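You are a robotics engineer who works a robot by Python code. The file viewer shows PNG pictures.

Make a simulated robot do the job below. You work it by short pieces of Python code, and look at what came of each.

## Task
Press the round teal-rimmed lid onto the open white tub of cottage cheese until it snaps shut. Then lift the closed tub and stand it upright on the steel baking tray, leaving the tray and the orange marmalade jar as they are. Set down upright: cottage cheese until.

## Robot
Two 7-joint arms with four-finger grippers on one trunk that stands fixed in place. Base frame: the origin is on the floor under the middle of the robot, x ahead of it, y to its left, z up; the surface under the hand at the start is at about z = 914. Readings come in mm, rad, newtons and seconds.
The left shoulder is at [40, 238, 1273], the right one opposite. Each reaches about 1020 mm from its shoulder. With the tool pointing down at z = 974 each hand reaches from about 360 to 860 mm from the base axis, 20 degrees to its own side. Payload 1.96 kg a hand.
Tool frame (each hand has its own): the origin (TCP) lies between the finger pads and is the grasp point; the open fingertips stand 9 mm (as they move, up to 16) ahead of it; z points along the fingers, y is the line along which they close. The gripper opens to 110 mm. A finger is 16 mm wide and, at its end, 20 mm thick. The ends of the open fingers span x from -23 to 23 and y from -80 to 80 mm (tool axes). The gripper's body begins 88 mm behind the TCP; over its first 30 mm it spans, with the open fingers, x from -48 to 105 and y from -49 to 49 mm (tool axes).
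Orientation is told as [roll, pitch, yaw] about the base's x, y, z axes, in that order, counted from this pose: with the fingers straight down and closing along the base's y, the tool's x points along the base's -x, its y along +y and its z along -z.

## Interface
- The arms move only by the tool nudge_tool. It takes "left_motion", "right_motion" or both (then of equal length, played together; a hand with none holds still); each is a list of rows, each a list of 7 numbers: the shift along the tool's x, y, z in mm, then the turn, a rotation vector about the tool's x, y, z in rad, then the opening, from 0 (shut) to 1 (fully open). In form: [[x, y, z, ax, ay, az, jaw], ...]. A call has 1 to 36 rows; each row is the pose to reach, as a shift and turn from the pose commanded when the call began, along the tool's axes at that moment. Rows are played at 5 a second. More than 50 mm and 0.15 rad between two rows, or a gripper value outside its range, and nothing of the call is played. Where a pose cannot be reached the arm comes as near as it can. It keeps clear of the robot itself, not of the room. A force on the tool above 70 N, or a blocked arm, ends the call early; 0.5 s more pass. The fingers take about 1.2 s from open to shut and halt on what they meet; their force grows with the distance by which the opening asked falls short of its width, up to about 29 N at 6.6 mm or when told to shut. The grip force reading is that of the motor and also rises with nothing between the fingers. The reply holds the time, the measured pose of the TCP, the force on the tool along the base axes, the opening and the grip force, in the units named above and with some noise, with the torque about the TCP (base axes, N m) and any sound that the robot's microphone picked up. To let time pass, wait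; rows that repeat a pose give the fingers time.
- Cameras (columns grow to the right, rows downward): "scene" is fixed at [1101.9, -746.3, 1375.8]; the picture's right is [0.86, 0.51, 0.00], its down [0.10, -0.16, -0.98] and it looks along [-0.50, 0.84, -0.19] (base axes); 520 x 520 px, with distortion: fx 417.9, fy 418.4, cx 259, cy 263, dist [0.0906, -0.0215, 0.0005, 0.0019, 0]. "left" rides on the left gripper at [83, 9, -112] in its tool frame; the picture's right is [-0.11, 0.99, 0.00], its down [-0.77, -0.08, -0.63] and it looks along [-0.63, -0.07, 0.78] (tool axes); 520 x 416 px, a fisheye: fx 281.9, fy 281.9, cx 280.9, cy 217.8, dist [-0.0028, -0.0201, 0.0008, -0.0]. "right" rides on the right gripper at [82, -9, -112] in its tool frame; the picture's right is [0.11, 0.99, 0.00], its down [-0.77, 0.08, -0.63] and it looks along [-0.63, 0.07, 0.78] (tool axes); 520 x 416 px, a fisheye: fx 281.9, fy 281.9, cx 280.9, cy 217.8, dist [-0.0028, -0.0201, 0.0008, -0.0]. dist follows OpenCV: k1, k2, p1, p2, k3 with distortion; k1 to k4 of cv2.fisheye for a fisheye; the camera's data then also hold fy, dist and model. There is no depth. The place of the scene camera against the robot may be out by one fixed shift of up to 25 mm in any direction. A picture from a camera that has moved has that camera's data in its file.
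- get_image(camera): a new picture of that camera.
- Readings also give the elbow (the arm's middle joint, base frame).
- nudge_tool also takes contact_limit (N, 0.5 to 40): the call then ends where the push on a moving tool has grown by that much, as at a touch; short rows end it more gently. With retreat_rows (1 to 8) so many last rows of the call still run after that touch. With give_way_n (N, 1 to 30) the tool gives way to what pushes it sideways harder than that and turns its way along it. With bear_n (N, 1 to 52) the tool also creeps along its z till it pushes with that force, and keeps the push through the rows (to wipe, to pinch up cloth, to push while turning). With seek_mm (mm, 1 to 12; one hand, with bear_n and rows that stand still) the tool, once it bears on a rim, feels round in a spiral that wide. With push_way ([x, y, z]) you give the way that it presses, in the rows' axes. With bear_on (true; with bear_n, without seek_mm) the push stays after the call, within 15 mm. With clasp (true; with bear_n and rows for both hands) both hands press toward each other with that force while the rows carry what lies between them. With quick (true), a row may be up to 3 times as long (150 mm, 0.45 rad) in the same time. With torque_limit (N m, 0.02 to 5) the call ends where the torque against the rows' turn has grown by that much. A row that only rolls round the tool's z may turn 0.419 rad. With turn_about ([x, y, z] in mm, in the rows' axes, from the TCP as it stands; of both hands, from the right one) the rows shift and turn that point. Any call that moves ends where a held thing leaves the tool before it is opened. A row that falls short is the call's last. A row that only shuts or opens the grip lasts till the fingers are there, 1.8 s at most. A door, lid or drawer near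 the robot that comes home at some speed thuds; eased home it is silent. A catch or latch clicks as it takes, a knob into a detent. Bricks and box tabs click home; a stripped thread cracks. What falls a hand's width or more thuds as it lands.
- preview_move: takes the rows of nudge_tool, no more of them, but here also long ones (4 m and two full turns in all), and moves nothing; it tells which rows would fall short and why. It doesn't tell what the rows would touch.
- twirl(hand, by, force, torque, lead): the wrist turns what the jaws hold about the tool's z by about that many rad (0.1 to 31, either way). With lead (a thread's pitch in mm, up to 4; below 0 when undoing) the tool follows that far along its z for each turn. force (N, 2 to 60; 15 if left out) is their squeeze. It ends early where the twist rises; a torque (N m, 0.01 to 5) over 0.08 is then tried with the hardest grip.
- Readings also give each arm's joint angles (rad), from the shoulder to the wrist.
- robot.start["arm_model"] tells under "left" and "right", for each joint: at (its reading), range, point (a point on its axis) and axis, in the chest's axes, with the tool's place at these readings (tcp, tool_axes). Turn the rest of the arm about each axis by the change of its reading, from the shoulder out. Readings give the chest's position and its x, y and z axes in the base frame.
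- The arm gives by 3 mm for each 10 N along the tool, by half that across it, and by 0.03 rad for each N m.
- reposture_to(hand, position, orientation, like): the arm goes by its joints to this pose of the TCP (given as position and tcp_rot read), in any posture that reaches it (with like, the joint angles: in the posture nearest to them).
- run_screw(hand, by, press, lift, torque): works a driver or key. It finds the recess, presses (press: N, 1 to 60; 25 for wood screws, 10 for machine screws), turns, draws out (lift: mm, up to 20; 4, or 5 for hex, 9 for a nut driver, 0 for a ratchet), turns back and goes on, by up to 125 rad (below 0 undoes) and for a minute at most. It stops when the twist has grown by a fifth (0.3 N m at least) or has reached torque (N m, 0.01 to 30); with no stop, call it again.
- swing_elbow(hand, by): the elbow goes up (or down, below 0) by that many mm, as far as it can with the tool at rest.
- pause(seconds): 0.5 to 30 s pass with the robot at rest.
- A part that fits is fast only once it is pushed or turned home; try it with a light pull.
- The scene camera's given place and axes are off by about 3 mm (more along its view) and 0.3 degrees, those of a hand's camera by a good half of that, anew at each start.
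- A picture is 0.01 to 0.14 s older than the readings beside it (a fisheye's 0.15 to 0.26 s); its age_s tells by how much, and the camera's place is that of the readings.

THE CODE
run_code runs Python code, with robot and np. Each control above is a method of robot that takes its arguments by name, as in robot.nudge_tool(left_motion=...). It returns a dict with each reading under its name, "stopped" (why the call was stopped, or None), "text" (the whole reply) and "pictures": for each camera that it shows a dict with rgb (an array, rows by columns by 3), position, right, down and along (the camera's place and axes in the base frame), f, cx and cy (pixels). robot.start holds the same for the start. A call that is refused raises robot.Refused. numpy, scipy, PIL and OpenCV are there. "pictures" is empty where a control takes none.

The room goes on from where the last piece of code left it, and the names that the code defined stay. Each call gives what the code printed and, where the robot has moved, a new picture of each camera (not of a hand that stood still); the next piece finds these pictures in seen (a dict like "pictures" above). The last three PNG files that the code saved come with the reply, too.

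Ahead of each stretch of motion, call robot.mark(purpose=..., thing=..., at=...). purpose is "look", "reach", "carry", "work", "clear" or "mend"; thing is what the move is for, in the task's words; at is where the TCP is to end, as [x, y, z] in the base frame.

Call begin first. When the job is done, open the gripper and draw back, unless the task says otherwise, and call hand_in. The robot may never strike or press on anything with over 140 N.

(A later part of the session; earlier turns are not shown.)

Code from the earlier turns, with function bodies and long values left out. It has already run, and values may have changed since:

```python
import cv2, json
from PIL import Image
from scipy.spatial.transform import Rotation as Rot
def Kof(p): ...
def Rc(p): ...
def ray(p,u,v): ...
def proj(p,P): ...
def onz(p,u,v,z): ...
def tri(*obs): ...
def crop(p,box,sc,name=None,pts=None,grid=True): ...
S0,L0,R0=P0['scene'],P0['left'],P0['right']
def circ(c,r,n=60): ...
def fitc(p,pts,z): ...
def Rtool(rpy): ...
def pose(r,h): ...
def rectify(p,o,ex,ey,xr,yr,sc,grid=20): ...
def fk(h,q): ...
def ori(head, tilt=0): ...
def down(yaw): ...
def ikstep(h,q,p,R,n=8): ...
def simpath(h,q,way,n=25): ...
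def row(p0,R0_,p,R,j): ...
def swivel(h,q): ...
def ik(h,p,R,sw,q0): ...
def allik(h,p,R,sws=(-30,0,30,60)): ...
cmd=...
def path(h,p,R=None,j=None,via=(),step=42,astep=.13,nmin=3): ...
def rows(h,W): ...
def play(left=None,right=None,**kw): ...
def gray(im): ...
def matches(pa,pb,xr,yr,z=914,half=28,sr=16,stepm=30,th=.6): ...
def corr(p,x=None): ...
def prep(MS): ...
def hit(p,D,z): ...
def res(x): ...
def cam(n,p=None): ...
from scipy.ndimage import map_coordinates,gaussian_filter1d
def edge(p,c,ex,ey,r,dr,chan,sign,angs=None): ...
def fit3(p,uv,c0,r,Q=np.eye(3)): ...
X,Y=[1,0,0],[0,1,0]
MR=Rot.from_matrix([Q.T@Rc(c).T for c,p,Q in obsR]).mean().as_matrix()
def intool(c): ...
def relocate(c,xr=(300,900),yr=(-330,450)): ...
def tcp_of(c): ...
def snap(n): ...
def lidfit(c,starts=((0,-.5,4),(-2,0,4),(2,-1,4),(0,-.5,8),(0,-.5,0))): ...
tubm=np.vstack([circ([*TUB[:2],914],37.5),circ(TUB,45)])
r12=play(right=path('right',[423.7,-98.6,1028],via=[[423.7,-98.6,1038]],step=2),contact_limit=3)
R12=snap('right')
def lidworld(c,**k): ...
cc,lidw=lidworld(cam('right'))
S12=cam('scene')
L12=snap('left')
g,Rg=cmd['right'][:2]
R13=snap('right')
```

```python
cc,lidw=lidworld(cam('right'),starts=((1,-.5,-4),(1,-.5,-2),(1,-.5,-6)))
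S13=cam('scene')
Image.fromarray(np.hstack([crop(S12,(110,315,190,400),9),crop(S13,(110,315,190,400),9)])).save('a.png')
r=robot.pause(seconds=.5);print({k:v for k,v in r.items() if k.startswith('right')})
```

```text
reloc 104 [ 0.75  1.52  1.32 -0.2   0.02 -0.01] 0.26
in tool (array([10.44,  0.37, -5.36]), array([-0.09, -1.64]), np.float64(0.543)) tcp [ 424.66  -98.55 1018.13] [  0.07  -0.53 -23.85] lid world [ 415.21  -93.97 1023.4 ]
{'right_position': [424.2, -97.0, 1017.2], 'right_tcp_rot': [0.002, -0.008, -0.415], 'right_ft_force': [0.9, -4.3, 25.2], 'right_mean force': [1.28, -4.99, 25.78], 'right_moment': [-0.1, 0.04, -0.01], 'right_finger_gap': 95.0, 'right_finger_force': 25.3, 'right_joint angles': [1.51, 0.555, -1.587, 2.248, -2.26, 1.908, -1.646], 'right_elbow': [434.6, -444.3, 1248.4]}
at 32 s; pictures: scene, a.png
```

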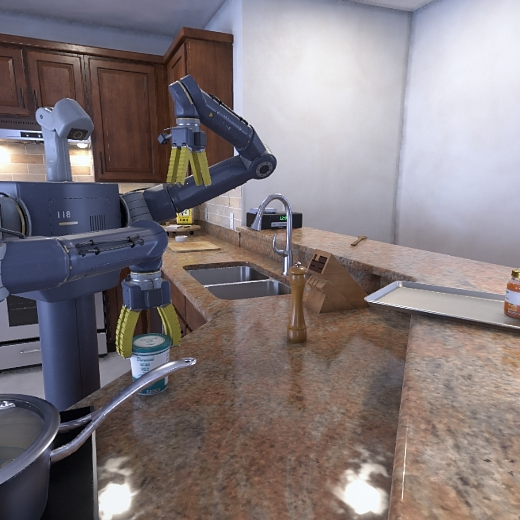

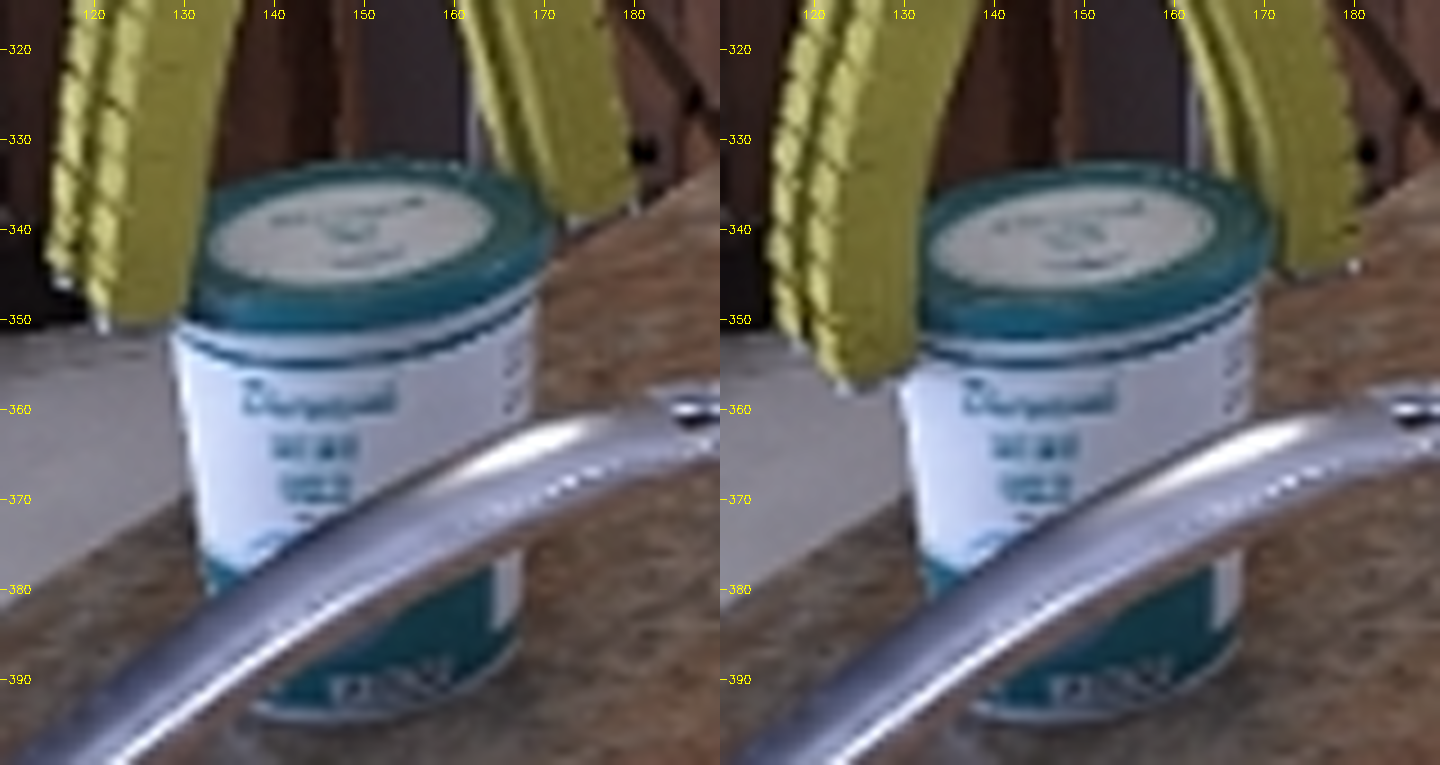

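```python
cmd['right'][0]=np.array([422.4,-98.3,1009.5])
robot.mark(purpose='work',thing='round teal-rimmed lid',at=[423,-98.5,1022])
W=path('right',[422.8,-98.8,1022],step=4)
r14=play(right=W+[W[-1]]*3)
R14=snap('right')
cc,lidw=lidworld(R14,starts=((1,-.5,-4),(3,0,-6),(2,-.5,-7),(3,0,-4)))
```

```text
time_s: 34.1
left_position: [304.6, 201.0, 1370.7]
left_tcp_rot: [-0.003, 0.001, 0.11]
left_ft_force: [-0.1, -0.4, 0.8]
left_mean force: [0.2, -0.28, -0.11]
left_moment: [0.01, 0.01, 0.02]
left_finger_gap: 110.0
left_finger_force: 0.1
left_joint angles: [2.037, 0.716, -1.019, 2.208, -1.742, 2.557, -2.286]
left_elbow: [346.9, 505.9, 1448.6]
right_position: [423.7, -99.4, 1018.6]
right_tcp_rot: [0.0, -0.003, -0.415]
right_ft_force: [0.1, 0.9, 0.2]
right_mean force: [0.15, 0.24, 0.24]
right_moment: [-0.01, 0.03, 0.0]
right_finger_gap: 94.3
right_finger_force: 25.4
right_joint angles: [1.513, 0.557, -1.585, 2.248, -2.251, 1.906, -1.646]
right_elbow: [435.1, -442.0, 1251.0]
right joints allow a turn about the tool's z of: [5.061, -1.571]
chest position: [0.4, 0.6, 1272.9]
chest axes: [[1.0, 0.0, -0.0001], [0.0, 1.0, 0.0], [0.0001, 0.0, 1.0]]
reloc 107 [-0.49  0.27 -2.44 -0.16 -0.21 -0.09] 0.32
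in tool (array([ 6.99, -2.19, -7.76]), array([-3.54,  1.83]), np.float64(0.294)) tcp [ 424.09  -99.08 1016.61] [ -0.04  -0.28 -23.84] lid world [ 416.78  -98.24 1024.34]
at 34 s; pictures: scene
```

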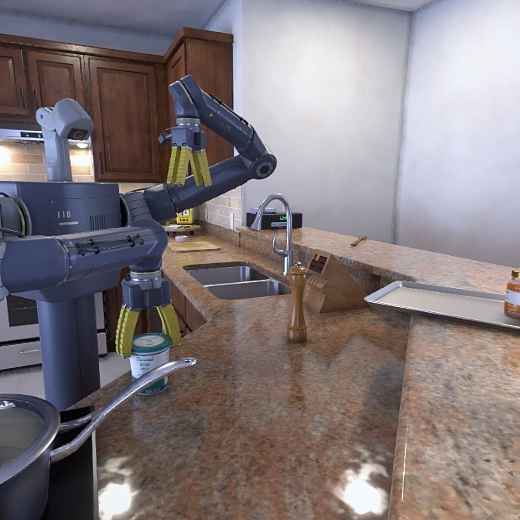

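```python
cmd['right'][0]=np.array([423.3,-99.1,1018.4])
g=cmd['right'][0]+[0,0,3.2]
r15=play(right=[(g,Rg,.73)]*4)
R15=snap('right')
def lidfit(c,seed=None,**k):
    c=intool(c);c0=fit3(c,np.array(seed,float),np.zeros(3),33.3)[0]
    for dr in (2,1.5,1.3):
        e=edge(c,c0,X,Y,32.2+dr,dr,[1,0,0],-1);o=fit3(c,e,np.zeros(3),33.3);c0=o[0]
    return o
def ringseed(c,u0=283,v0=208):
    rgb=cv2.GaussianBlur(c['rgb'].astype(np.float32),(0,0),.7);out=[]
    for t in np.linspace(0,2*np.pi,40,endpoint=False):
        rs=np.arange(30,100);u=u0+rs*np.cos(t);v=v0+rs*np.sin(t)*.82
        teal=map_coordinates(rgb[...,1]-rgb[...,0],[v,u],order=1)>8
        k=np.where(np.convolve(teal,np.ones(6),'valid')==6)[0]
        if len(k):out.append((u[k[0]],v[k[0]]))
    return out
for c in (R13,R14,R15): cc,lidw=lidworld(c,seed=ringseed(c))
```

```text
time_s: 35.0
left_position: [304.6, 201.1, 1370.7]
left_tcp_rot: [-0.003, 0.001, 0.11]
left_ft_force: [0.0, -0.5, 0.2]
left_mean force: [0.16, -0.19, -0.28]
left_moment: [0.02, 0.0, 0.0]
left_finger_gap: 110.0
left_finger_force: 0.0
left_joint angles: [2.037, 0.716, -1.019, 2.208, -1.742, 2.557, -2.286]
left_elbow: [348.1, 509.3, 1443.7]
right_position: [423.1, -98.8, 1022.5]
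right_tcp_rot: [0.002, -0.003, -0.415]
right_ft_force: [0.2, -0.8, -0.5]
right_mean force: [0.24, -0.19, -0.1]
right_moment: [0.0, 0.01, 0.01]
right_finger_gap: 94.3
right_finger_force: 25.5
right_joint angles: [1.518, 0.555, -1.58, 2.25, -2.246, 1.909, -1.646]
right_elbow: [431.2, -444.0, 1250.6]
right joints allow a turn about the tool's z of: [5.061, -1.571]
chest position: [0.4, 0.6, 1272.9]
chest axes: [[1.0, 0.0, -0.0001], [0.0, 1.0, 0.0], [0.0001, 0.0, 1.0]]
reloc 104 [ 0.73  1.52  1.3  -0.2   0.02 -0.01] 0.25
in tool (array([ 8.28, -1.07, -1.94]), array([-1.25,  0.34]), np.float64(0.845)) tcp [ 424.66  -98.54 1018.11] [  0.07  -0.54 -23.85] lid world [ 416.64  -96.17 1019.97]
reloc 107 [-0.49  0.27 -2.44 -0.16 -0.21 -0.09] 0.32
in tool (array([ 8.7 , -0.83, -4.31]), array([-1.  ,  1.02]), np.float64(0.661)) tcp [ 424.09  -99.08 1016.61] [ -0.04  -0.28 -23.84] lid world [ 415.78  -96.31 1020.88]
reloc 109 [-0.81  0.74 -0.52 -0.15 -0.02  0.02] 0.29
in tool (array([ 9.37, -0.86, -5.37]), array([0.67, 0.18]), np.float64(0.735)) tcp [ 423.56  -98.24 1020.74] [ -0.01  -0.15 -23.83] lid world [ 414.62  -95.24 1026.08]
at 35 s; pictures: scene, right
```

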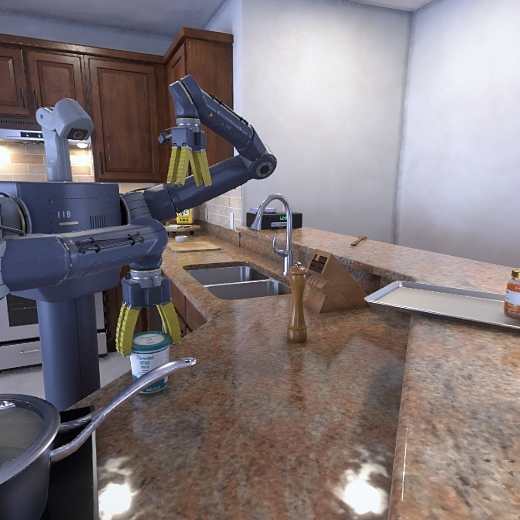

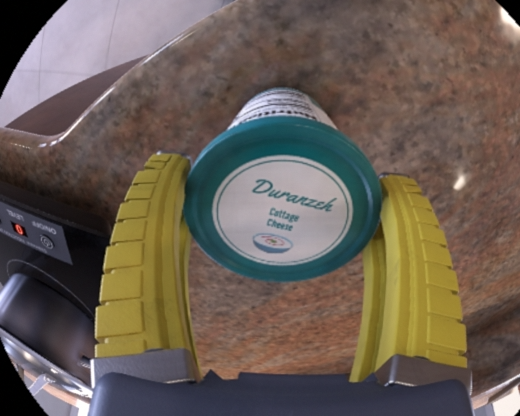

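```python
S15=cam('scene')
Image.fromarray(np.hstack([crop(s_,(115,325,185,402),8) for s_ in (S12,S13,S15)])).save('a.png')
Image.fromarray(np.hstack([crop(c,(215,75,350,190),4) for c in (R13,R14,R15)])).save('b.png')
def shift(a,b,box):
    x0,y0,x1,y1=box;A=a['rgb'].astype(np.float32).mean(2);B=b['rgb'].astype(np.float32).mean(2)
    w=np.array([[1,0,x0],[0,1,y0]],np.float32);cc_,w=cv2.findTransformECC(A[y0:y1,x0:x1].copy(),B,w,cv2.MOTION_TRANSLATION,(3,200,1e-6),None,1);return w[:,2]-[x0,y0],round(cc_,2)
print('tub label scene',shift(S12,S13,(134,354,156,364)),shift(S13,S15,(134,354,156,364)),'tub foot',shift(S13,S15,(146,382,166,394)))
print('lid scene',shift(S12,S13,(135,333,165,348)),shift(S13,S15,(135,333,165,348)))
print('tub in hand cam',shift(R14,R15,(255,95,310,113)))
```

```text
tub label scene (array([0.02, 0.07]), 0.96) (array([-0.22, -1.85]), 0.95) tub foot (array([ 0.59, -1.13]), 0.77)
lid scene (array([0.31, 0.47]), 0.98) (array([-0.31, -1.84]), 0.98)
tub in hand cam (array([-0.05, -0.23]), 0.97)
at 35 s; pictures: a.png, b.png
```

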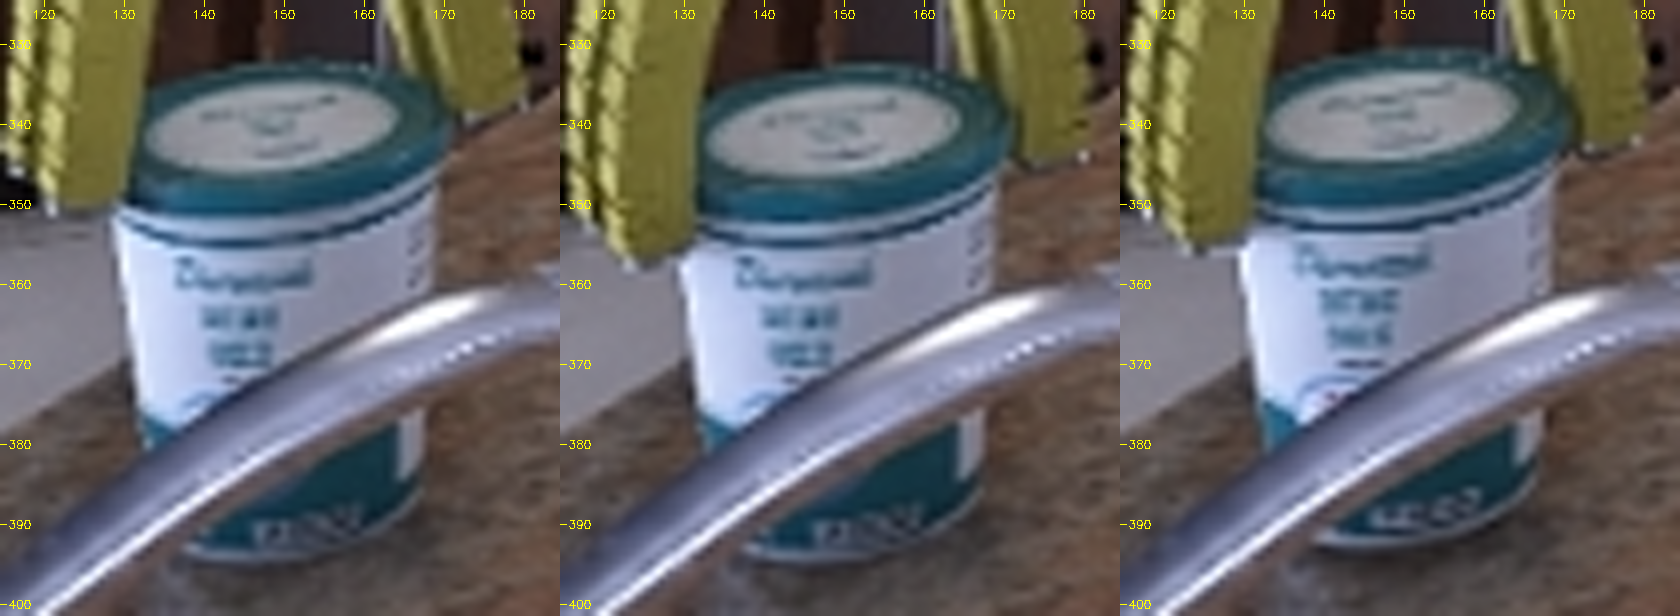

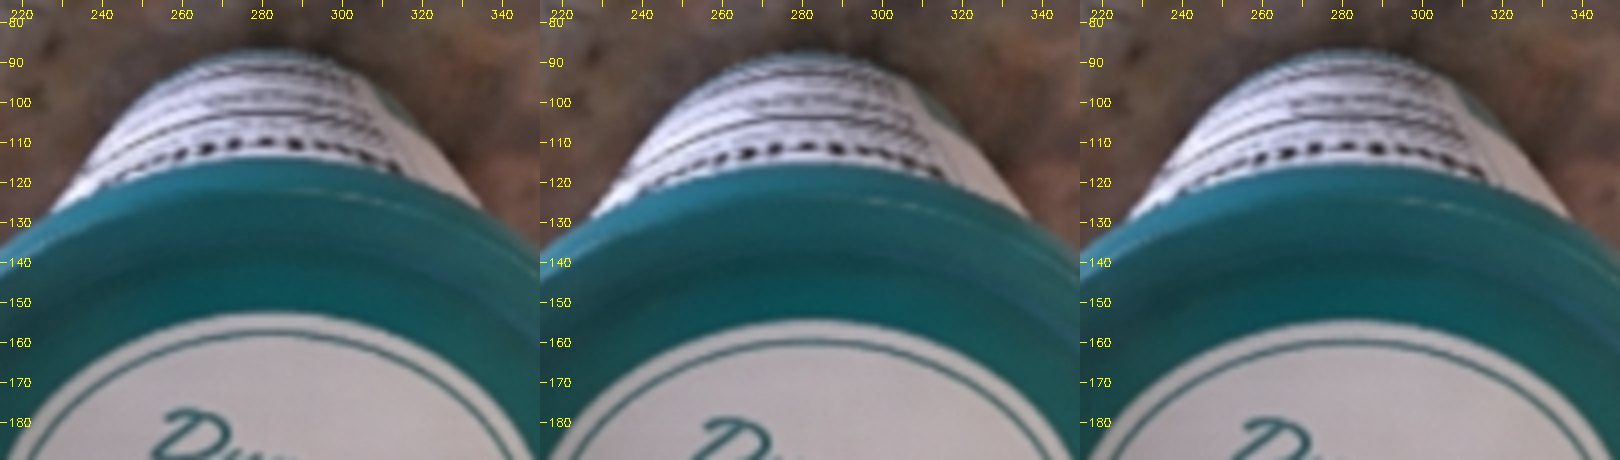

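```python
print('knife block top',tri((corr(S0),318,250),(corr(L0),518,207)),tri((corr(S0),331,254),(corr(L0),484,239)))
MILL=tri((corr(S0),298.5,262),(corr(L0),355.5,257))[0];print('mill top',MILL)
def millclear(q):
    P,Q,pts,_=fk('left',q);out=[]
    for a,b,r in((pts[1],pts[3],65),(pts[3],pts[5],55),(pts[5],P,55)):
        Z=a+np.linspace(0,1,30)[:,None]*(b-a);M=np.c_[np.full(30,MILL[0]),np.full(30,MILL[1]),np.clip(Z[:,2],914,1113)]
        out.append(np.linalg.norm(Z-M,axis=1).min()-r-28)
    return min(out)
q0=np.array(r15['left_joint angles']);TUBC=np.array([423.3,-98.7,980])
for hd,sw in((-70,20),(-70,35),(-60,30)):
    Rt=ori(hd,77);pre=TUBC-95*Rt[:,2]+[0,0,25]
    q1,c=ik('left',pre,Rt,sw,[1.4,.4,-2.1,2.3,-.2,-1,-1.1]);print('\n',hd,sw,pre,q1,c,'elbow',fk('left',q1)[2][3])
    for s_ in np.linspace(0,1,7):
        q=q0+(q1-q0)*s_;P,Q,pts,_=fk('left',q);print('  ',P.round(),Q[:,2],'wrist',pts[5].round(),'elb',pts[3].round(),round(millclear(q)))
    o=simpath('left',q1,[(TUBC,Rt),([470,-60,1130],ori(hd+5,77)),([680,120,1240],ori(hd*.5-5,77)),([900,340,1240],ori(-15,77)),([965,400,1135],ori(-10,77))],12)
    print([round(millclear(q)) for q in o])
simpath('right',r15['right_joint angles'],[([423,-99,1080],down(-24)),([420,-260,1230],down(-24))]);
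```

```text
knife block top (array([ 483.97,  722.25, 1122.07]), [1.3, 1.3]) (array([ 566.01,  647.77, 1127.44]), [1.8, 1.8])
mill top [ 583.17  339.71 1148.69]

 -70 20 [ 391.64  -11.72 1026.37] [ 1.43  0.72 -2.16  2.45 -0.49 -0.73 -1.14] 1.4192809756177362e-28 elbow [ 384.09  510.15 1205.03]
   [ 305.  201. 1372.] [-0. -0. -1.] wrist [ 305.  201. 1599.] elb [ 347.  508. 1447.] 321
   [ 337.  136. 1295.] [-0.11 -0.18 -0.98] wrist [ 362.  178. 1518.] elb [ 366.  506. 1410.] 285
   [ 332.   67. 1229.] [-0.29 -0.43 -0.86] wrist [ 398.  164. 1425.] elb [ 381.  505. 1371.] 259
   [ 320.    5. 1187.] [-0.39 -0.68 -0.62] wrist [ 410.  160. 1327.] elb [ 390.  505. 1330.] 200
   [ 329.  -37. 1154.] [-0.31 -0.89 -0.35] wrist [ 399.  165. 1233.] elb [ 394.  506. 1288.] 154
   [ 361.  -46. 1104.] [-0.02 -0.98 -0.19] wrist [ 366.  178. 1148.] elb [ 392.  508. 1246.] 138
   [ 392.  -12. 1026.] [ 0.33 -0.92 -0.22] wrist [ 316.  197. 1078.] elb [ 384.  510. 1205.] 151
left [423.3 -98.7 980. ] q [ 1.33  0.48 -2.1   2.24 -0.44 -0.79 -1.11] elbow [ 429.79  418.64 1161.38]
left [ 470  -60 1130] q [ 1.7   0.59 -2.05  2.39 -0.11 -0.77 -1.09] elbow [ 423.42  459.15 1306.6 ]
left [ 680  120 1240] q [ 2.04  0.81 -2.15  2.05  0.08 -0.48 -1.11] elbow [ 338.12  540.65 1401.93]
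left [ 900  340 1240] q [ 1.94  0.73 -2.22  1.32  0.08 -0.22 -1.12] elbow [ 372.46  512.15 1379.74]
left [ 965  400 1135] q [ 1.57  0.65 -1.89  0.89 -0.15 -0.05 -1.18] elbow [ 412.43  479.35 1262.63]
[86, 145, 119, 129, 75]

 -70 35 [ 391.64  -11.72 1026.37] [ 1.63  0.58 -2.44  2.45 -0.62 -0.95 -0.8 ] 1.5739697351352702e-17 elbow [ 422.73  462.85 1269.61]
   [ 305.  201. 1372.] [-0. -0. -1.] wrist [ 305.  201. 1599.] elb [ 347.  508. 1447.] 321
   [ 345.  126. 1292.] [-0.07 -0.17 -0.98] wrist [ 361.  165. 1516.] elb [ 368.  497. 1422.] 284
   [ 343.   50. 1219.] [-0.22 -0.41 -0.88] wrist [ 394.  144. 1421.] elb [ 387.  488. 1394.] 267
   [ 330.  -13. 1167.] [-0.33 -0.66 -0.68] wrist [ 405.  137. 1321.] elb [ 401.  479. 1364.] 211
   [ 333.  -52. 1128.] [-0.26 -0.86 -0.43] wrist [ 393.  145. 1227.] elb [ 412.  473. 1333.] 165
   [ 360.  -54. 1084.] [-0.01 -0.96 -0.26] wrist [ 362.  166. 1143.] elb [ 419.  467. 1301.] 140
   [ 392.  -12. 1026.] [ 0.33 -0.92 -0.22] wrist [ 316.  197. 1078.] elb [ 423.  463. 1270.] 136
left [423.3 -98.7 980. ] q [ 1.51  0.36 -2.33  2.24 -0.52 -0.98 -0.78] elbow [ 460.47  371.87 1225.24]
left [ 470  -60 1130] q [ 1.87  0.49 -2.27  2.39 -0.29 -0.88 -0.75] elbow [ 430.96  423.36 1372.11]
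left [ 680  120 1240] q [ 2.18  0.73 -2.37  2.05 -0.2  -0.52 -0.71] elbow [ 337.54  515.41 1450.76]
left [ 900  340 1240] q [ 2.01  0.68 -2.37  1.32 -0.26 -0.23 -0.67] elbow [ 375.11  498.81 1402.44]
left [ 965  400 1135] q [ 1.59  0.64 -1.95  0.89 -0.56 -0.06 -0.72] elbow [ 413.77  477.46 1269.17]
[76, 166, 119, 130, 76]

 -60 30 [ 377.02  -18.54 1026.37] [ 1.51  0.52 -2.38  2.51 -0.38 -1.26 -0.87] 0.0008650883989931157 elbow [ 432.58  439.18 1223.57]
   [ 305.  201. 1372.] [-0. -0. -1.] wrist [ 305.  201. 1599.] elb [ 347.  508. 1447.] 321
   [ 337.  116. 1288.] [-0.1  -0.2  -0.97] wrist [ 360.  162. 1510.] elb [ 373.  494. 1417.] 293
   [ 321.   29. 1219.] [-0.3  -0.47 -0.83] wrist [ 390.  136. 1409.] elb [ 395.  480. 1382.] 254
   [ 302.  -41. 1181.] [-0.4  -0.73 -0.55] wrist [ 393.  126. 1305.] elb [ 413.  468. 1345.] 197
   [ 314.  -82. 1149.] [-0.25 -0.93 -0.27] wrist [ 372.  130. 1210.] elb [ 425.  457. 1305.] 154
   [ 354.  -77. 1093.] [ 0.1  -0.98 -0.15] wrist [ 331.  147. 1128.] elb [ 431.  448. 1264.] 131
   [ 385.  -21. 1019.] [ 0.48 -0.85 -0.21] wrist [ 277.  174. 1067.] elb [ 433.  439. 1224.] 119
left [423.3 -98.7 980. ] q [ 1.44  0.33 -2.28  2.3  -0.27 -1.26 -0.84] elbow [ 459.99  358.72 1195.36]
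left [ 470  -60 1130] q [ 1.79  0.46 -2.17  2.46  0.03 -1.18 -0.84] elbow [ 443.41  409.2  1343.54]
left [ 680  120 1240] q [ 2.13  0.74 -2.29  2.09  0.06 -0.65 -0.89] elbow [ 342.46  518.35 1437.34]
left [ 900  340 1240] q [ 1.97  0.71 -2.28  1.32 -0.07 -0.22 -0.92] elbow [ 373.52  506.71 1389.79]
left [ 965  400 1135] q [ 1.58  0.64 -1.91  0.89 -0.33 -0.06 -0.98] elbow [ 412.95  478.65 1265.2 ]
[56, 166, 128, 129, 75]
right [ 423  -99 1080] q [ 1.61  0.56 -1.51  2.25 -2.14  1.97 -1.67] elbow [ 433.08 -443.45 1290.63]
right [ 420 -260 1230] q [ 1.95  0.94 -1.47  2.21 -1.92  2.19 -2.18] elbow [ 306.13 -576.53 1381.1 ]
at 35 s; pictures: none, as the robot has not moved
```

```python
robot.mark(purpose='clear',thing='round teal-rimmed lid',at=[420,-270,1240])
g=np.array([423.3,-99.1,1016.8])
r16=play(right=[(g+[0,0,2],Rg,.73),(g,Rg,.73),(g,Rg,.82),(g,Rg,.91),(g,Rg,1.)])
assert r16['right_finger_gap']>104
W=path('right',[420,-270,1240],via=[[423,-99,1130],[423,-110,1200]])
r17=play(right=W)
```

```text
time_s: 37.0
left_position: [304.5, 201.1, 1370.7]
left_tcp_rot: [-0.003, 0.001, 0.11]
left_ft_force: [0.3, 0.7, 0.3]
left_mean force: [-0.06, 0.04, 0.31]
left_moment: [0.01, 0.01, -0.02]
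left_finger_gap: 110.0
left_finger_force: 0.0
left_joint angles: [2.037, 0.716, -1.019, 2.208, -1.742, 2.557, -2.286]
left_elbow: [348.1, 509.3, 1443.7]
right_position: [423.3, -97.3, 1018.7]
right_tcp_rot: [0.002, -0.003, -0.415]
right_ft_force: [0.5, 0.8, -0.9]
right_mean force: [-0.18, -0.05, -0.1]
right_moment: [0.03, 0.03, 0.01]
right_finger_gap: 110.0
right_finger_force: 0.0
right_joint angles: [1.513, 0.555, -1.587, 2.251, -2.253, 1.906, -1.641]
right_elbow: [431.1, -442.5, 1252.8]
right joints allow a turn about the tool's z of: [5.061, -1.571]
chest position: [0.3, 0.6, 1272.9]
chest axes: [[1.0, 0.0, 0.0], [0.0, 1.0, 0.0], [0.0, 0.0, 1.0]]
time_s: 39.8
left_position: [304.4, 200.9, 1370.8]
left_tcp_rot: [-0.003, 0.001, 0.11]
left_ft_force: [0.0, 0.1, 0.3]
left_moment: [0.03, 0.03, -0.01]
left_finger_gap: 110.0
left_finger_force: 0.0
left_joint angles: [2.037, 0.716, -1.019, 2.208, -1.742, 2.557, -2.285]
left_elbow: [348.1, 509.3, 1443.7]
right_position: [420.8, -271.2, 1239.1]
right_tcp_rot: [0.005, -0.003, -0.415]
right_ft_force: [0.8, -0.3, 0.8]
right_moment: [0.02, -0.02, 0.03]
right_finger_gap: 110.0
right_finger_force: 0.0
right_joint angles: [1.979, 0.963, -1.487, 2.189, -1.911, 2.203, -2.225]
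right_elbow: [296.3, -583.5, 1388.2]
right joints allow a turn about the tool's z of: [5.585, -0.698]
chest position: [0.2, 0.5, 1272.9]
chest axes: [[1.0, 0.0001, 0.0001], [-0.0001, 1.0, 0.0001], [-0.0001, -0.0001, 1.0]]
at 40 s; pictures: scene, right
```

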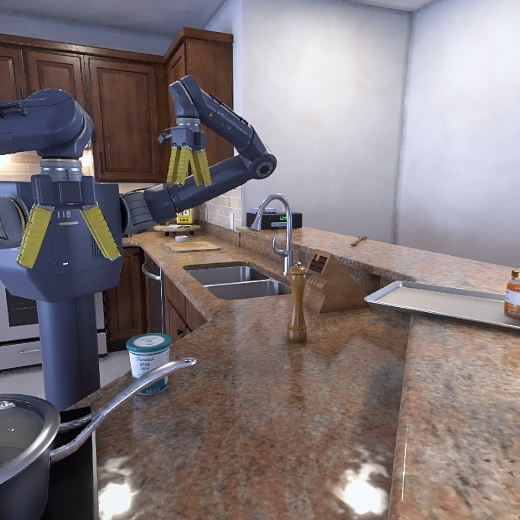

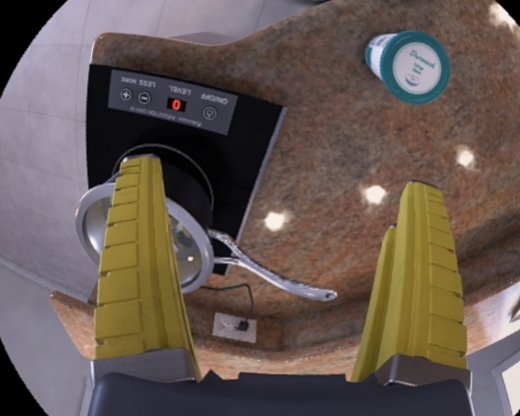

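```python
S17=cam('scene');R17=cam('right');L17=snap('left')
for c in (R17,L17):
    print(fitc(c,edge(c,[423.3,-98.7,1025.5],X,Y,34,4,[1,0,0],-1),1025.5))
Image.fromarray(np.hstack([crop(S17,(115,325,195,405),7),crop(L17,(95,100,175,180),7),crop(R17,(360,26,460,106),7)])).save('a.png')
Rt=ori(-75,77);pre=TUBC-100*Rt[:,2]+[0,0,55]
q1,c=ik('left',pre,Rt,22,[1.4,.7,-2.1,2.4,-.5,-.7,-1.1]);print(pre,q1,c)
for s_ in np.linspace(0,1,11):
    q=q0+(q1-q0)*s_;P,Q,pts,_=fk('left',q);print('  ',P.round(),Q[:,2],'wrist',pts[5].round(),'cam',(P+Q@[95,9,-112]).round(),round(millclear(q)))
o=simpath('left',q1,[(TUBC,Rt),([470,-60,1130],ori(-68,77)),([680,120,1240],ori(-38,77)),([900,340,1240],ori(-8,77)),([965,395,1135],ori(0,77))],12)
print([round(millclear(q)) for q in o])
eul=Rot.from_matrix(Rt@np.diag([-1.,1,-1])).as_euler('xyz');print(eul)
```

```text
(array([421.46, -97.73,  33.82]), np.float64(0.17))
(array([420.94, -96.43,  33.66]), np.float64(0.4))
[ 398.08   -4.58 1057.5 ] [ 1.55  0.76 -2.18  2.44 -0.6  -0.55 -1.06] 2.3679513844294366e-20
   [ 305.  201. 1372.] [-0. -0. -1.] wrist [ 305.  201. 1599.] cam [ 210.  199. 1484.] 321
   [ 330.  167. 1329.] [-0.04 -0.09 -1.  ] wrist [ 339.  187. 1556.] cam [ 239.  179. 1444.] 292
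   [ 340.  130. 1286.] [-0.12 -0.21 -0.97] wrist [ 367.  177. 1508.] cam [ 259.  157. 1406.] 281
   [ 341.   92. 1248.] [-0.21 -0.34 -0.92] wrist [ 388.  170. 1456.] cam [ 271.  133. 1370.] 285
   [ 335.   56. 1216.] [-0.29 -0.49 -0.82] wrist [ 402.  167. 1403.] cam [ 278.  110. 1340.] 252
   [ 330.   23. 1191.] [-0.35 -0.63 -0.69] wrist [ 409.  167. 1349.] cam [ 286.   89. 1315.] 219
   [ 331.   -4. 1171.] [-0.34 -0.77 -0.54] wrist [ 409.  171. 1295.] cam [ 296.   71. 1293.] 188
   [ 339.  -23. 1152.] [-0.27 -0.88 -0.4 ] wrist [ 401.  177. 1243.] cam [ 312.   60. 1271.] 163
   [ 356.  -30. 1128.] [-0.14 -0.95 -0.29] wrist [ 387.  185. 1194.] cam [ 331.   56. 1245.] 148
   [ 378.  -25. 1097.] [ 0.05 -0.97 -0.23] wrist [ 367.  197. 1149.] cam [ 351.   62. 1213.] 143
   [ 398.   -5. 1057.] [ 0.25 -0.94 -0.22] wrist [ 341.  210. 1109.] cam [ 367.   78. 1175.] 150
left [423.3 -98.7 980. ] q [ 1.37  0.49 -2.12  2.2  -0.58 -0.65 -1.04] elbow [ 432.69  421.27 1176.9 ]
left [ 470  -60 1130] q [ 1.74  0.59 -2.1   2.36 -0.23 -0.69 -1.01] elbow [ 421.9   458.96 1321.82]
left [ 680  120 1240] q [ 2.08  0.78 -2.22  2.07  0.05 -0.55 -0.99] elbow [ 339.69  531.25 1418.88]
left [ 900  340 1240] q [ 2.01  0.67 -2.34  1.37  0.18 -0.41 -0.98] elbow [ 378.29  493.54 1404.65]
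left [ 965  395 1135] q [ 1.7   0.58 -2.2   0.98  0.03 -0.37 -0.9 ] elbow [ 424.67  457.4  1303.69]
[86, 146, 123, 122, 63]
[0.   1.34 1.83]
at 40 s; pictures: a.png
```

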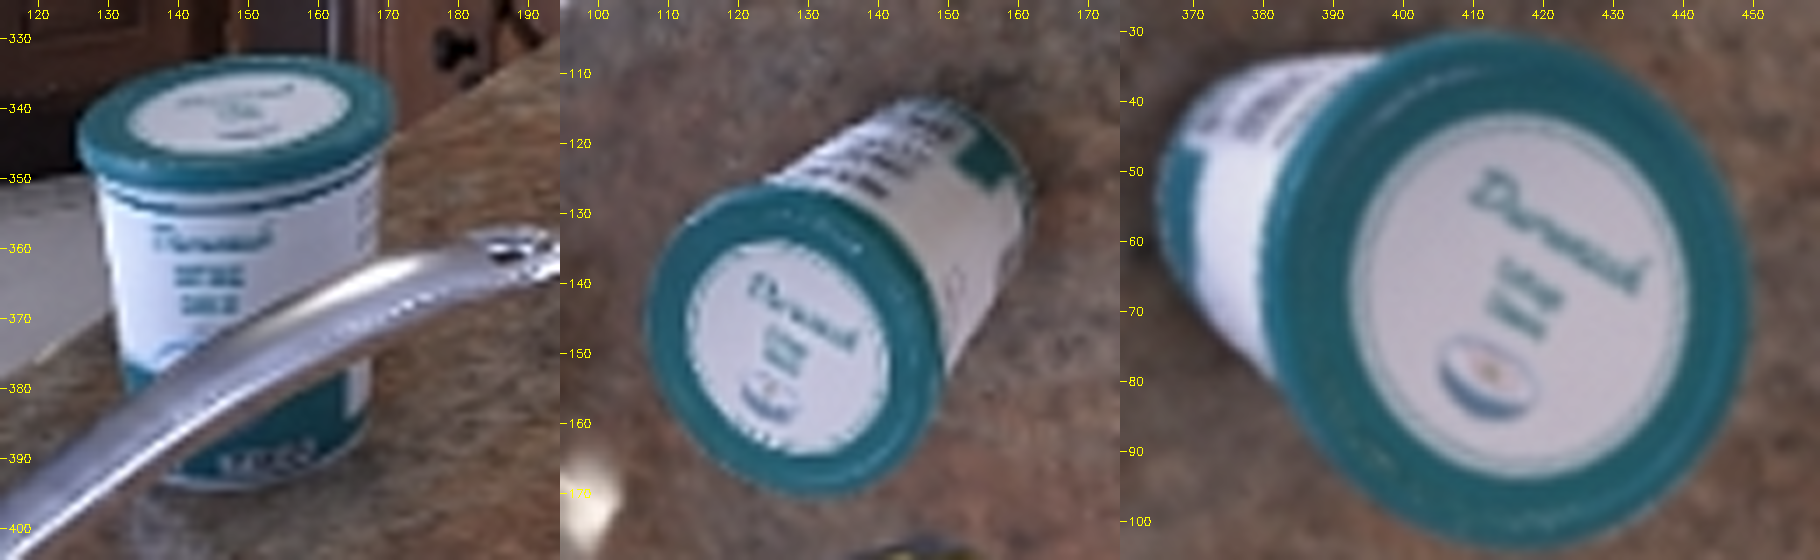

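```python
robot.mark(purpose='reach',thing='closed tub of cottage cheese',at=[422,-98,980])
r18=robot.reposture_to(hand='left',position=[float(v) for v in pre],orientation=[float(v) for v in eul],like=[float(v) for v in q1]);print(r18['text'])
cmd['left']=[pre.copy(),Rt.copy(),1.]
```

```text
time_s: 45.0
left_position: [398.6, -5.4, 1056.6]
left_tcp_rot: [0.007, 1.345, 1.837]
left_ft_force: [-0.2, 0.0, -0.3]
left_moment: [-0.03, 0.0, 0.0]
left_finger_gap: 110.0
left_finger_force: 0.0
left_joint angles: [1.527, 0.771, -2.143, 2.443, -0.569, -0.532, -1.101]
left_elbow: [376.4, 529.1, 1242.6]
right_position: [420.9, -271.2, 1240.2]
right_tcp_rot: [0.003, -0.005, -0.415]
right_ft_force: [0.5, -0.9, 0.4]
right_moment: [0.03, 0.05, 0.06]
right_finger_gap: 110.0
right_finger_force: 0.1
right_joint angles: [1.979, 0.962, -1.489, 2.189, -1.913, 2.204, -2.224]
right_elbow: [293.9, -583.3, 1388.5]
chest position: [0.3, 0.6, 1272.9]
chest axes: [[1.0, 0.0, 0.0], [0.0, 1.0, 0.0], [0.0, 0.0, 1.0]]
at 45 s; pictures: scene, left
```

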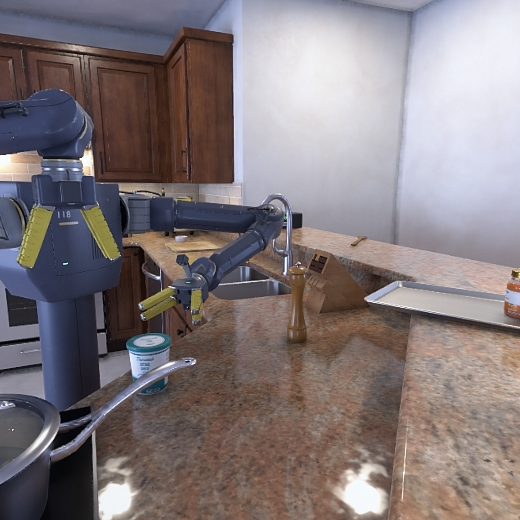

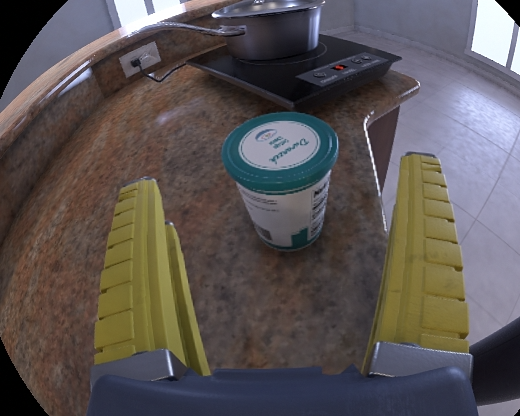

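```python
L18=cam('left')
e=edge(L18,[422,-97.7,1025.5],X,Y,34,4,[1,0,0],-1);fc=fitc(L18,e,1025.5);print(fc,fit3(L18,e,np.array([422,-97.7,1025.5]),33.5))
crop(L18,(205,100,355,260),6,'a.png')
assert np.linalg.norm(fc[0][:2]-[422,-97.7])<4
c2=(fc[0][:2]+[422,-97.7])/2;hv=np.array([np.cos(np.radians(-75)),np.sin(np.radians(-75)),0])
G=np.r_[c2,977]+10*hv
W=path('left',G,via=[G-75*Rt[:,2]+[0,0,2],G-45*Rt[:,2]],step=20)
print(len(W),robot.preview_move(left_motion=rows('left',W))['text'])
robot.mark(purpose='reach',thing='closed tub of cottage cheese',at=[float(v) for v in G])
r19=play(left=W)
```

```text
(array([419.61, -94.78,  33.55]), np.float64(0.61)) (array([-2.37,  2.48, -0.52]), array([-0.76,  0.5 ]), np.float64(0.214))
11 every row is in reach
time_s: 47.7
left_position: [423.3, -105.2, 977.4]
left_tcp_rot: [0.006, 1.344, 1.839]
left_ft_force: [-0.7, 0.4, -0.7]
left_moment: [-0.01, 0.02, -0.01]
left_finger_gap: 110.0
left_finger_force: 0.0
left_joint angles: [1.34, 0.483, -2.089, 2.192, -0.552, -0.639, -1.087]
left_elbow: [432.8, 421.1, 1163.5]
right_position: [420.9, -271.1, 1240.3]
right_tcp_rot: [0.003, -0.005, -0.415]
right_ft_force: [-0.6, 0.4, 0.3]
right_moment: [0.01, -0.01, -0.02]
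right_finger_gap: 110.0
right_finger_force: 0.1
right_joint angles: [1.979, 0.962, -1.489, 2.189, -1.913, 2.204, -2.224]
right_elbow: [293.9, -583.3, 1388.5]
left joints allow a turn about the tool's z of: [2.443, -6.283]
chest position: [0.3, 0.6, 1272.9]
chest axes: [[1.0, 0.0, 0.0], [0.0, 1.0, 0.0], [0.0, 0.0, 1.0]]
at 48 s; pictures: scene, left, a.png
```

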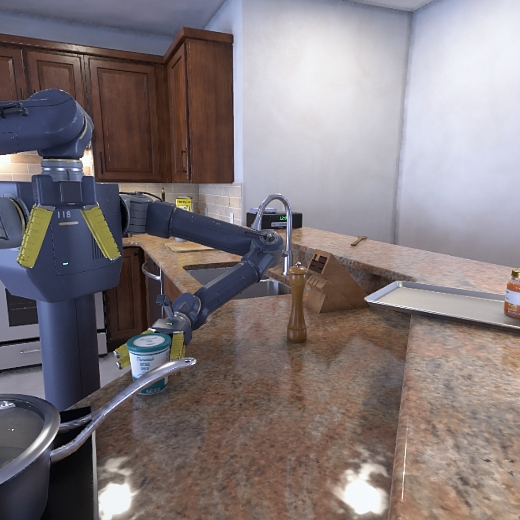

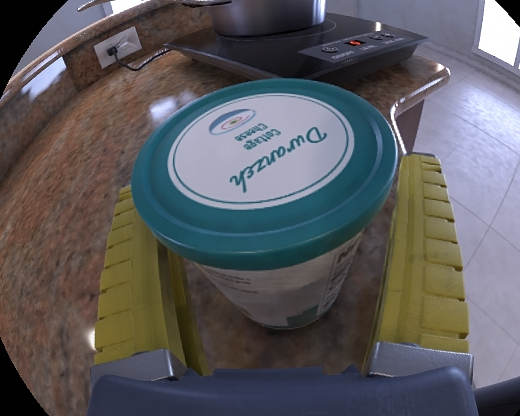

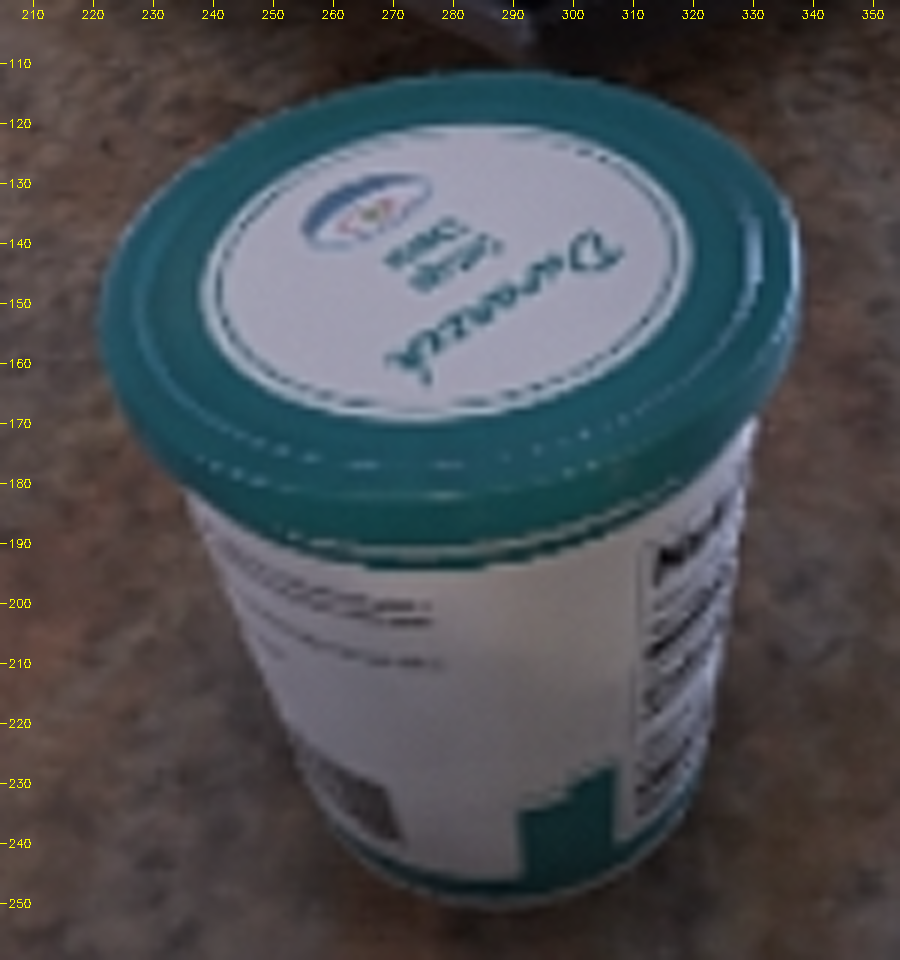

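```python
L19=cam('left')
def lidL(c,c0):
    # lid pose in the frame of the grasp pose (camera pose of L19)
    q=dict(L19);q['rgb']=c['rgb'];c0=np.array(c0,float);ex,ey=X,Y
    for dr in (5,3,2,1.5):
        e=edge(q,c0,ex,ey,33.6,dr,[1,-1,0],-1);o=fit3(q,e,c0,33.3);c0=c0+o[0];a=np.radians(o[1]);ex,ey=[1,0,-a[0]],[0,1,-a[1]]
    return c0,o[1],o[2]
l19=lidL(L19,[420.5,-96,1025.5]);print(l19,Rt.T@(l19[0]-G))
r20=play(left=[(G,Rt,j) for j in (.92,.85,.78,.72,.72)])
L20=snap('left');print(lidL(L20,l19[0]))
```

```text
(array([ 418.4 ,  -96.88, 1024.82]), array([-0.21,  0.21]), np.float64(0.037)) [ 44.34   2.49 -20.51]
time_s: 55.0
left_position: [423.5, -105.3, 977.0]
left_tcp_rot: [0.009, 1.347, 1.841]
left_ft_force: [0.5, 0.4, 0.6]
left_mean force: [0.83, 0.23, 0.06]
left_moment: [0.01, -0.04, 0.02]
left_finger_gap: 84.5
left_finger_force: 13.2
left_joint angles: [1.339, 0.483, -2.089, 2.19, -0.555, -0.637, -1.086]
left_elbow: [432.7, 419.6, 1164.7]
right_position: [420.9, -271.1, 1240.2]
right_tcp_rot: [0.003, -0.005, -0.415]
right_ft_force: [0.4, -0.3, 0.1]
right_mean force: [-0.13, 0.02, -0.05]
right_moment: [-0.02, -0.02, 0.01]
right_finger_gap: 110.0
right_finger_force: 0.0
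right_joint angles: [1.979, 0.962, -1.489, 2.189, -1.913, 2.204, -2.224]
right_elbow: [293.9, -583.3, 1388.5]
left joints allow a turn about the tool's z of: [2.443, -6.283]
chest position: [0.3, 0.6, 1272.9]
chest axes: [[1.0, 0.0, 0.0], [0.0, 1.0, 0.0], [0.0, 0.0, 1.0]]
(array([ 415.57,  -96.18, 1025.19]), array([-0.24,  0.13]), np.float64(0.027))
at 55 s; pictures: scene, left
```

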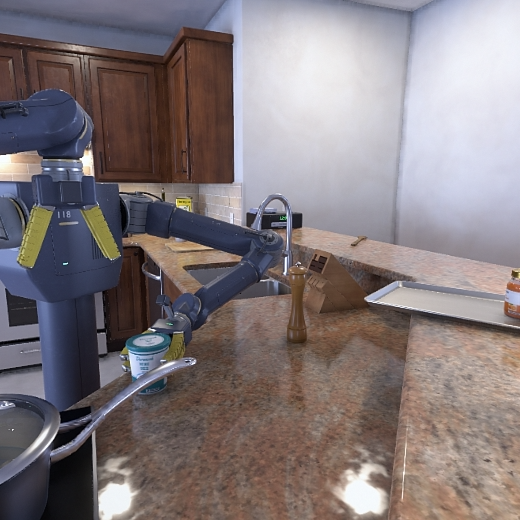

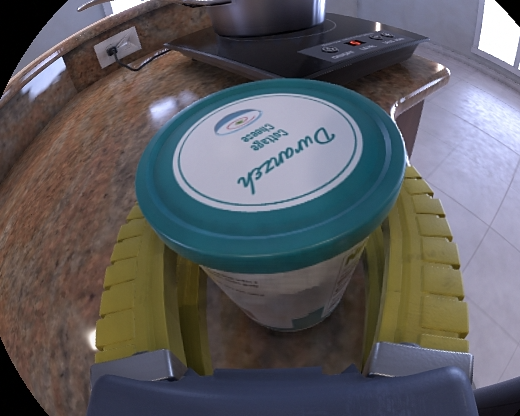

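```python
def simrows(q,W):
    out=[]
    for p,R,j in W:
        q=ikstep('left',q,p,R,5);out.append(q)
    return out
W=path('left',[830,290,1230],ori(-15,77),via=[G+[0,0,150],[470,-60,1260],[680,110,1250]],step=40)
qs=simrows(r20['left_joint angles'],W);cl=[round(millclear(q)) for q in qs]
pv=robot.preview_move(left_motion=rows('left',W))['text']
print(len(W),pv,cl,qs[-1])
assert min(cl)>60 and pv=='every row is in reach'
robot.mark(purpose='carry',thing='closed tub of cottage cheese',at=[975,392,1133])
r21=play(left=W)
```

```text
31 every row is in reach [85, 84, 85, 86, 88, 92, 98, 108, 119, 132, 146, 160, 172, 183, 191, 195, 195, 190, 179, 161, 143, 126, 111, 100, 92, 89, 87, 87, 88, 88, 88] [ 1.92  0.83 -2.09  1.65  0.31 -0.53 -1.28]
time_s: 61.5
left_position: [830.4, 289.2, 1228.5]
left_tcp_rot: [0.013, 1.344, 2.888]
left_ft_force: [0.0, -0.3, -5.1]
left_moment: [-0.06, -0.06, -0.01]
left_finger_gap: 84.5
left_finger_force: 12.9
left_joint angles: [1.915, 0.834, -2.087, 1.653, 0.314, -0.524, -1.285]
left_elbow: [348.3, 548.0, 1364.7]
right_position: [421.1, -271.1, 1240.2]
right_tcp_rot: [0.003, -0.003, -0.415]
right_ft_force: [-0.1, -0.3, 0.7]
right_moment: [0.0, 0.02, 0.01]
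right_finger_gap: 110.0
right_finger_force: 0.0
right_joint angles: [1.979, 0.962, -1.489, 2.189, -1.913, 2.204, -2.224]
right_elbow: [293.9, -583.3, 1388.5]
left joints allow a turn about the tool's z of: [2.443, -6.283]
chest position: [0.5, 0.7, 1272.9]
chest axes: [[1.0, 0.0, -0.0002], [0.0, 1.0, -0.0001], [0.0002, 0.0001, 1.0]]
at 62 s; pictures: scene, left
```

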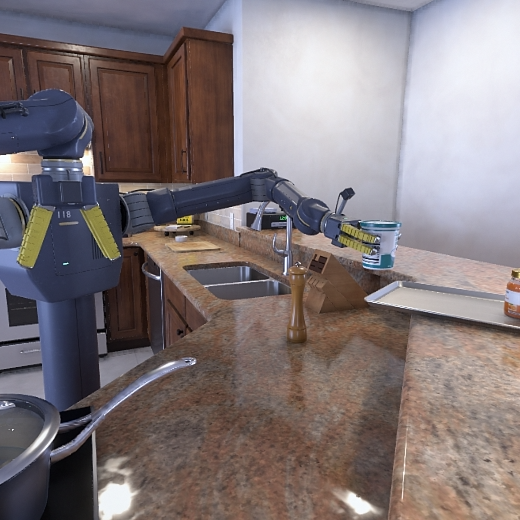

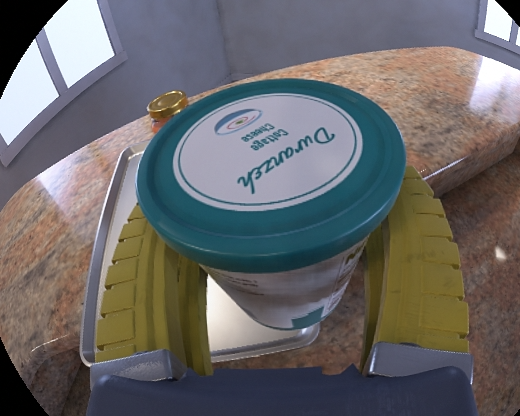

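```python
L21=cam('left');S21=cam('scene');print(lidL(L21,[415.6,-96.2,1025]))
Image.fromarray(np.hstack([crop(L21,(60,80,210,380),3),crop(L21,(190,300,340,400),3).repeat(1,0)[np.clip(np.arange(900),0,299)],crop(L21,(370,60,520,360),3)])).save('a.png')
crop(S21,(310,180,520,345),6,'b.png')
Sc,Lc=corr(S0),corr(L0)
print('jar cap top',tri((L21,167,100),(Sc,522,270.5)))
print('near-right corner',tri((Sc,364.5,299),(Lc,310,297),(L21,316,341)))
print('near-left corner',tri((Sc,397,280.5),(L21,83,361)))
for z in (1064,1068,1072):
    print(z,'edge S',onz(Sc,411,315,z),onz(Sc,398,440,z),'L0',onz(Lc,236,317,z),'L21',onz(L21,462,163,z),onz(L21,42,348,z),'floor corner',onz(Sc,399,286.5,z),onz(L21,95,350,z))
```

```text
(array([ 415.6 ,  -96.37, 1025.19]), array([-0.18,  0.12]), np.float64(0.025))
jar cap top (array([1115.39,  370.32, 1177.98]), [0.4, 0.4])
near-right corner (array([ 791.99,  279.67, 1084.61]), [4.2, 2.2, 5.4])
near-left corner (array([ 818.12,  532.4 , 1084.39]), [0.2, 0.2])
1064 edge S [ 909.7   273.25 1064.  ] [ 995.15 -248.52 1064.  ] L0 [ 930.08   78.1  1064.  ] L21 [ 945.8   -37.76 1064.  ] [ 848.93  639.63 1064.  ] floor corner [ 822.61  544.29 1064.  ] [ 836.98  528.87 1064.  ]
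1068 edge S [ 912.    260.18 1068.  ] [ 996.35 -254.88 1068.  ] L0 [ 923.35   79.28 1068.  ] L21 [ 942.68  -32.74 1068.  ] [ 847.24  634.66 1068.  ] floor corner [ 826.03  527.74 1068.  ] [ 835.47  525.53 1068.  ]
1072 edge S [ 914.3   247.12 1072.  ] [ 997.55 -261.24 1072.  ] L0 [ 916.62   80.46 1072.  ] L21 [ 939.57  -27.72 1072.  ] [ 845.56  629.68 1072.  ] floor corner [ 829.45  511.18 1072.  ] [ 833.96  522.19 1072.  ]
at 62 s; pictures: a.png, b.png
```

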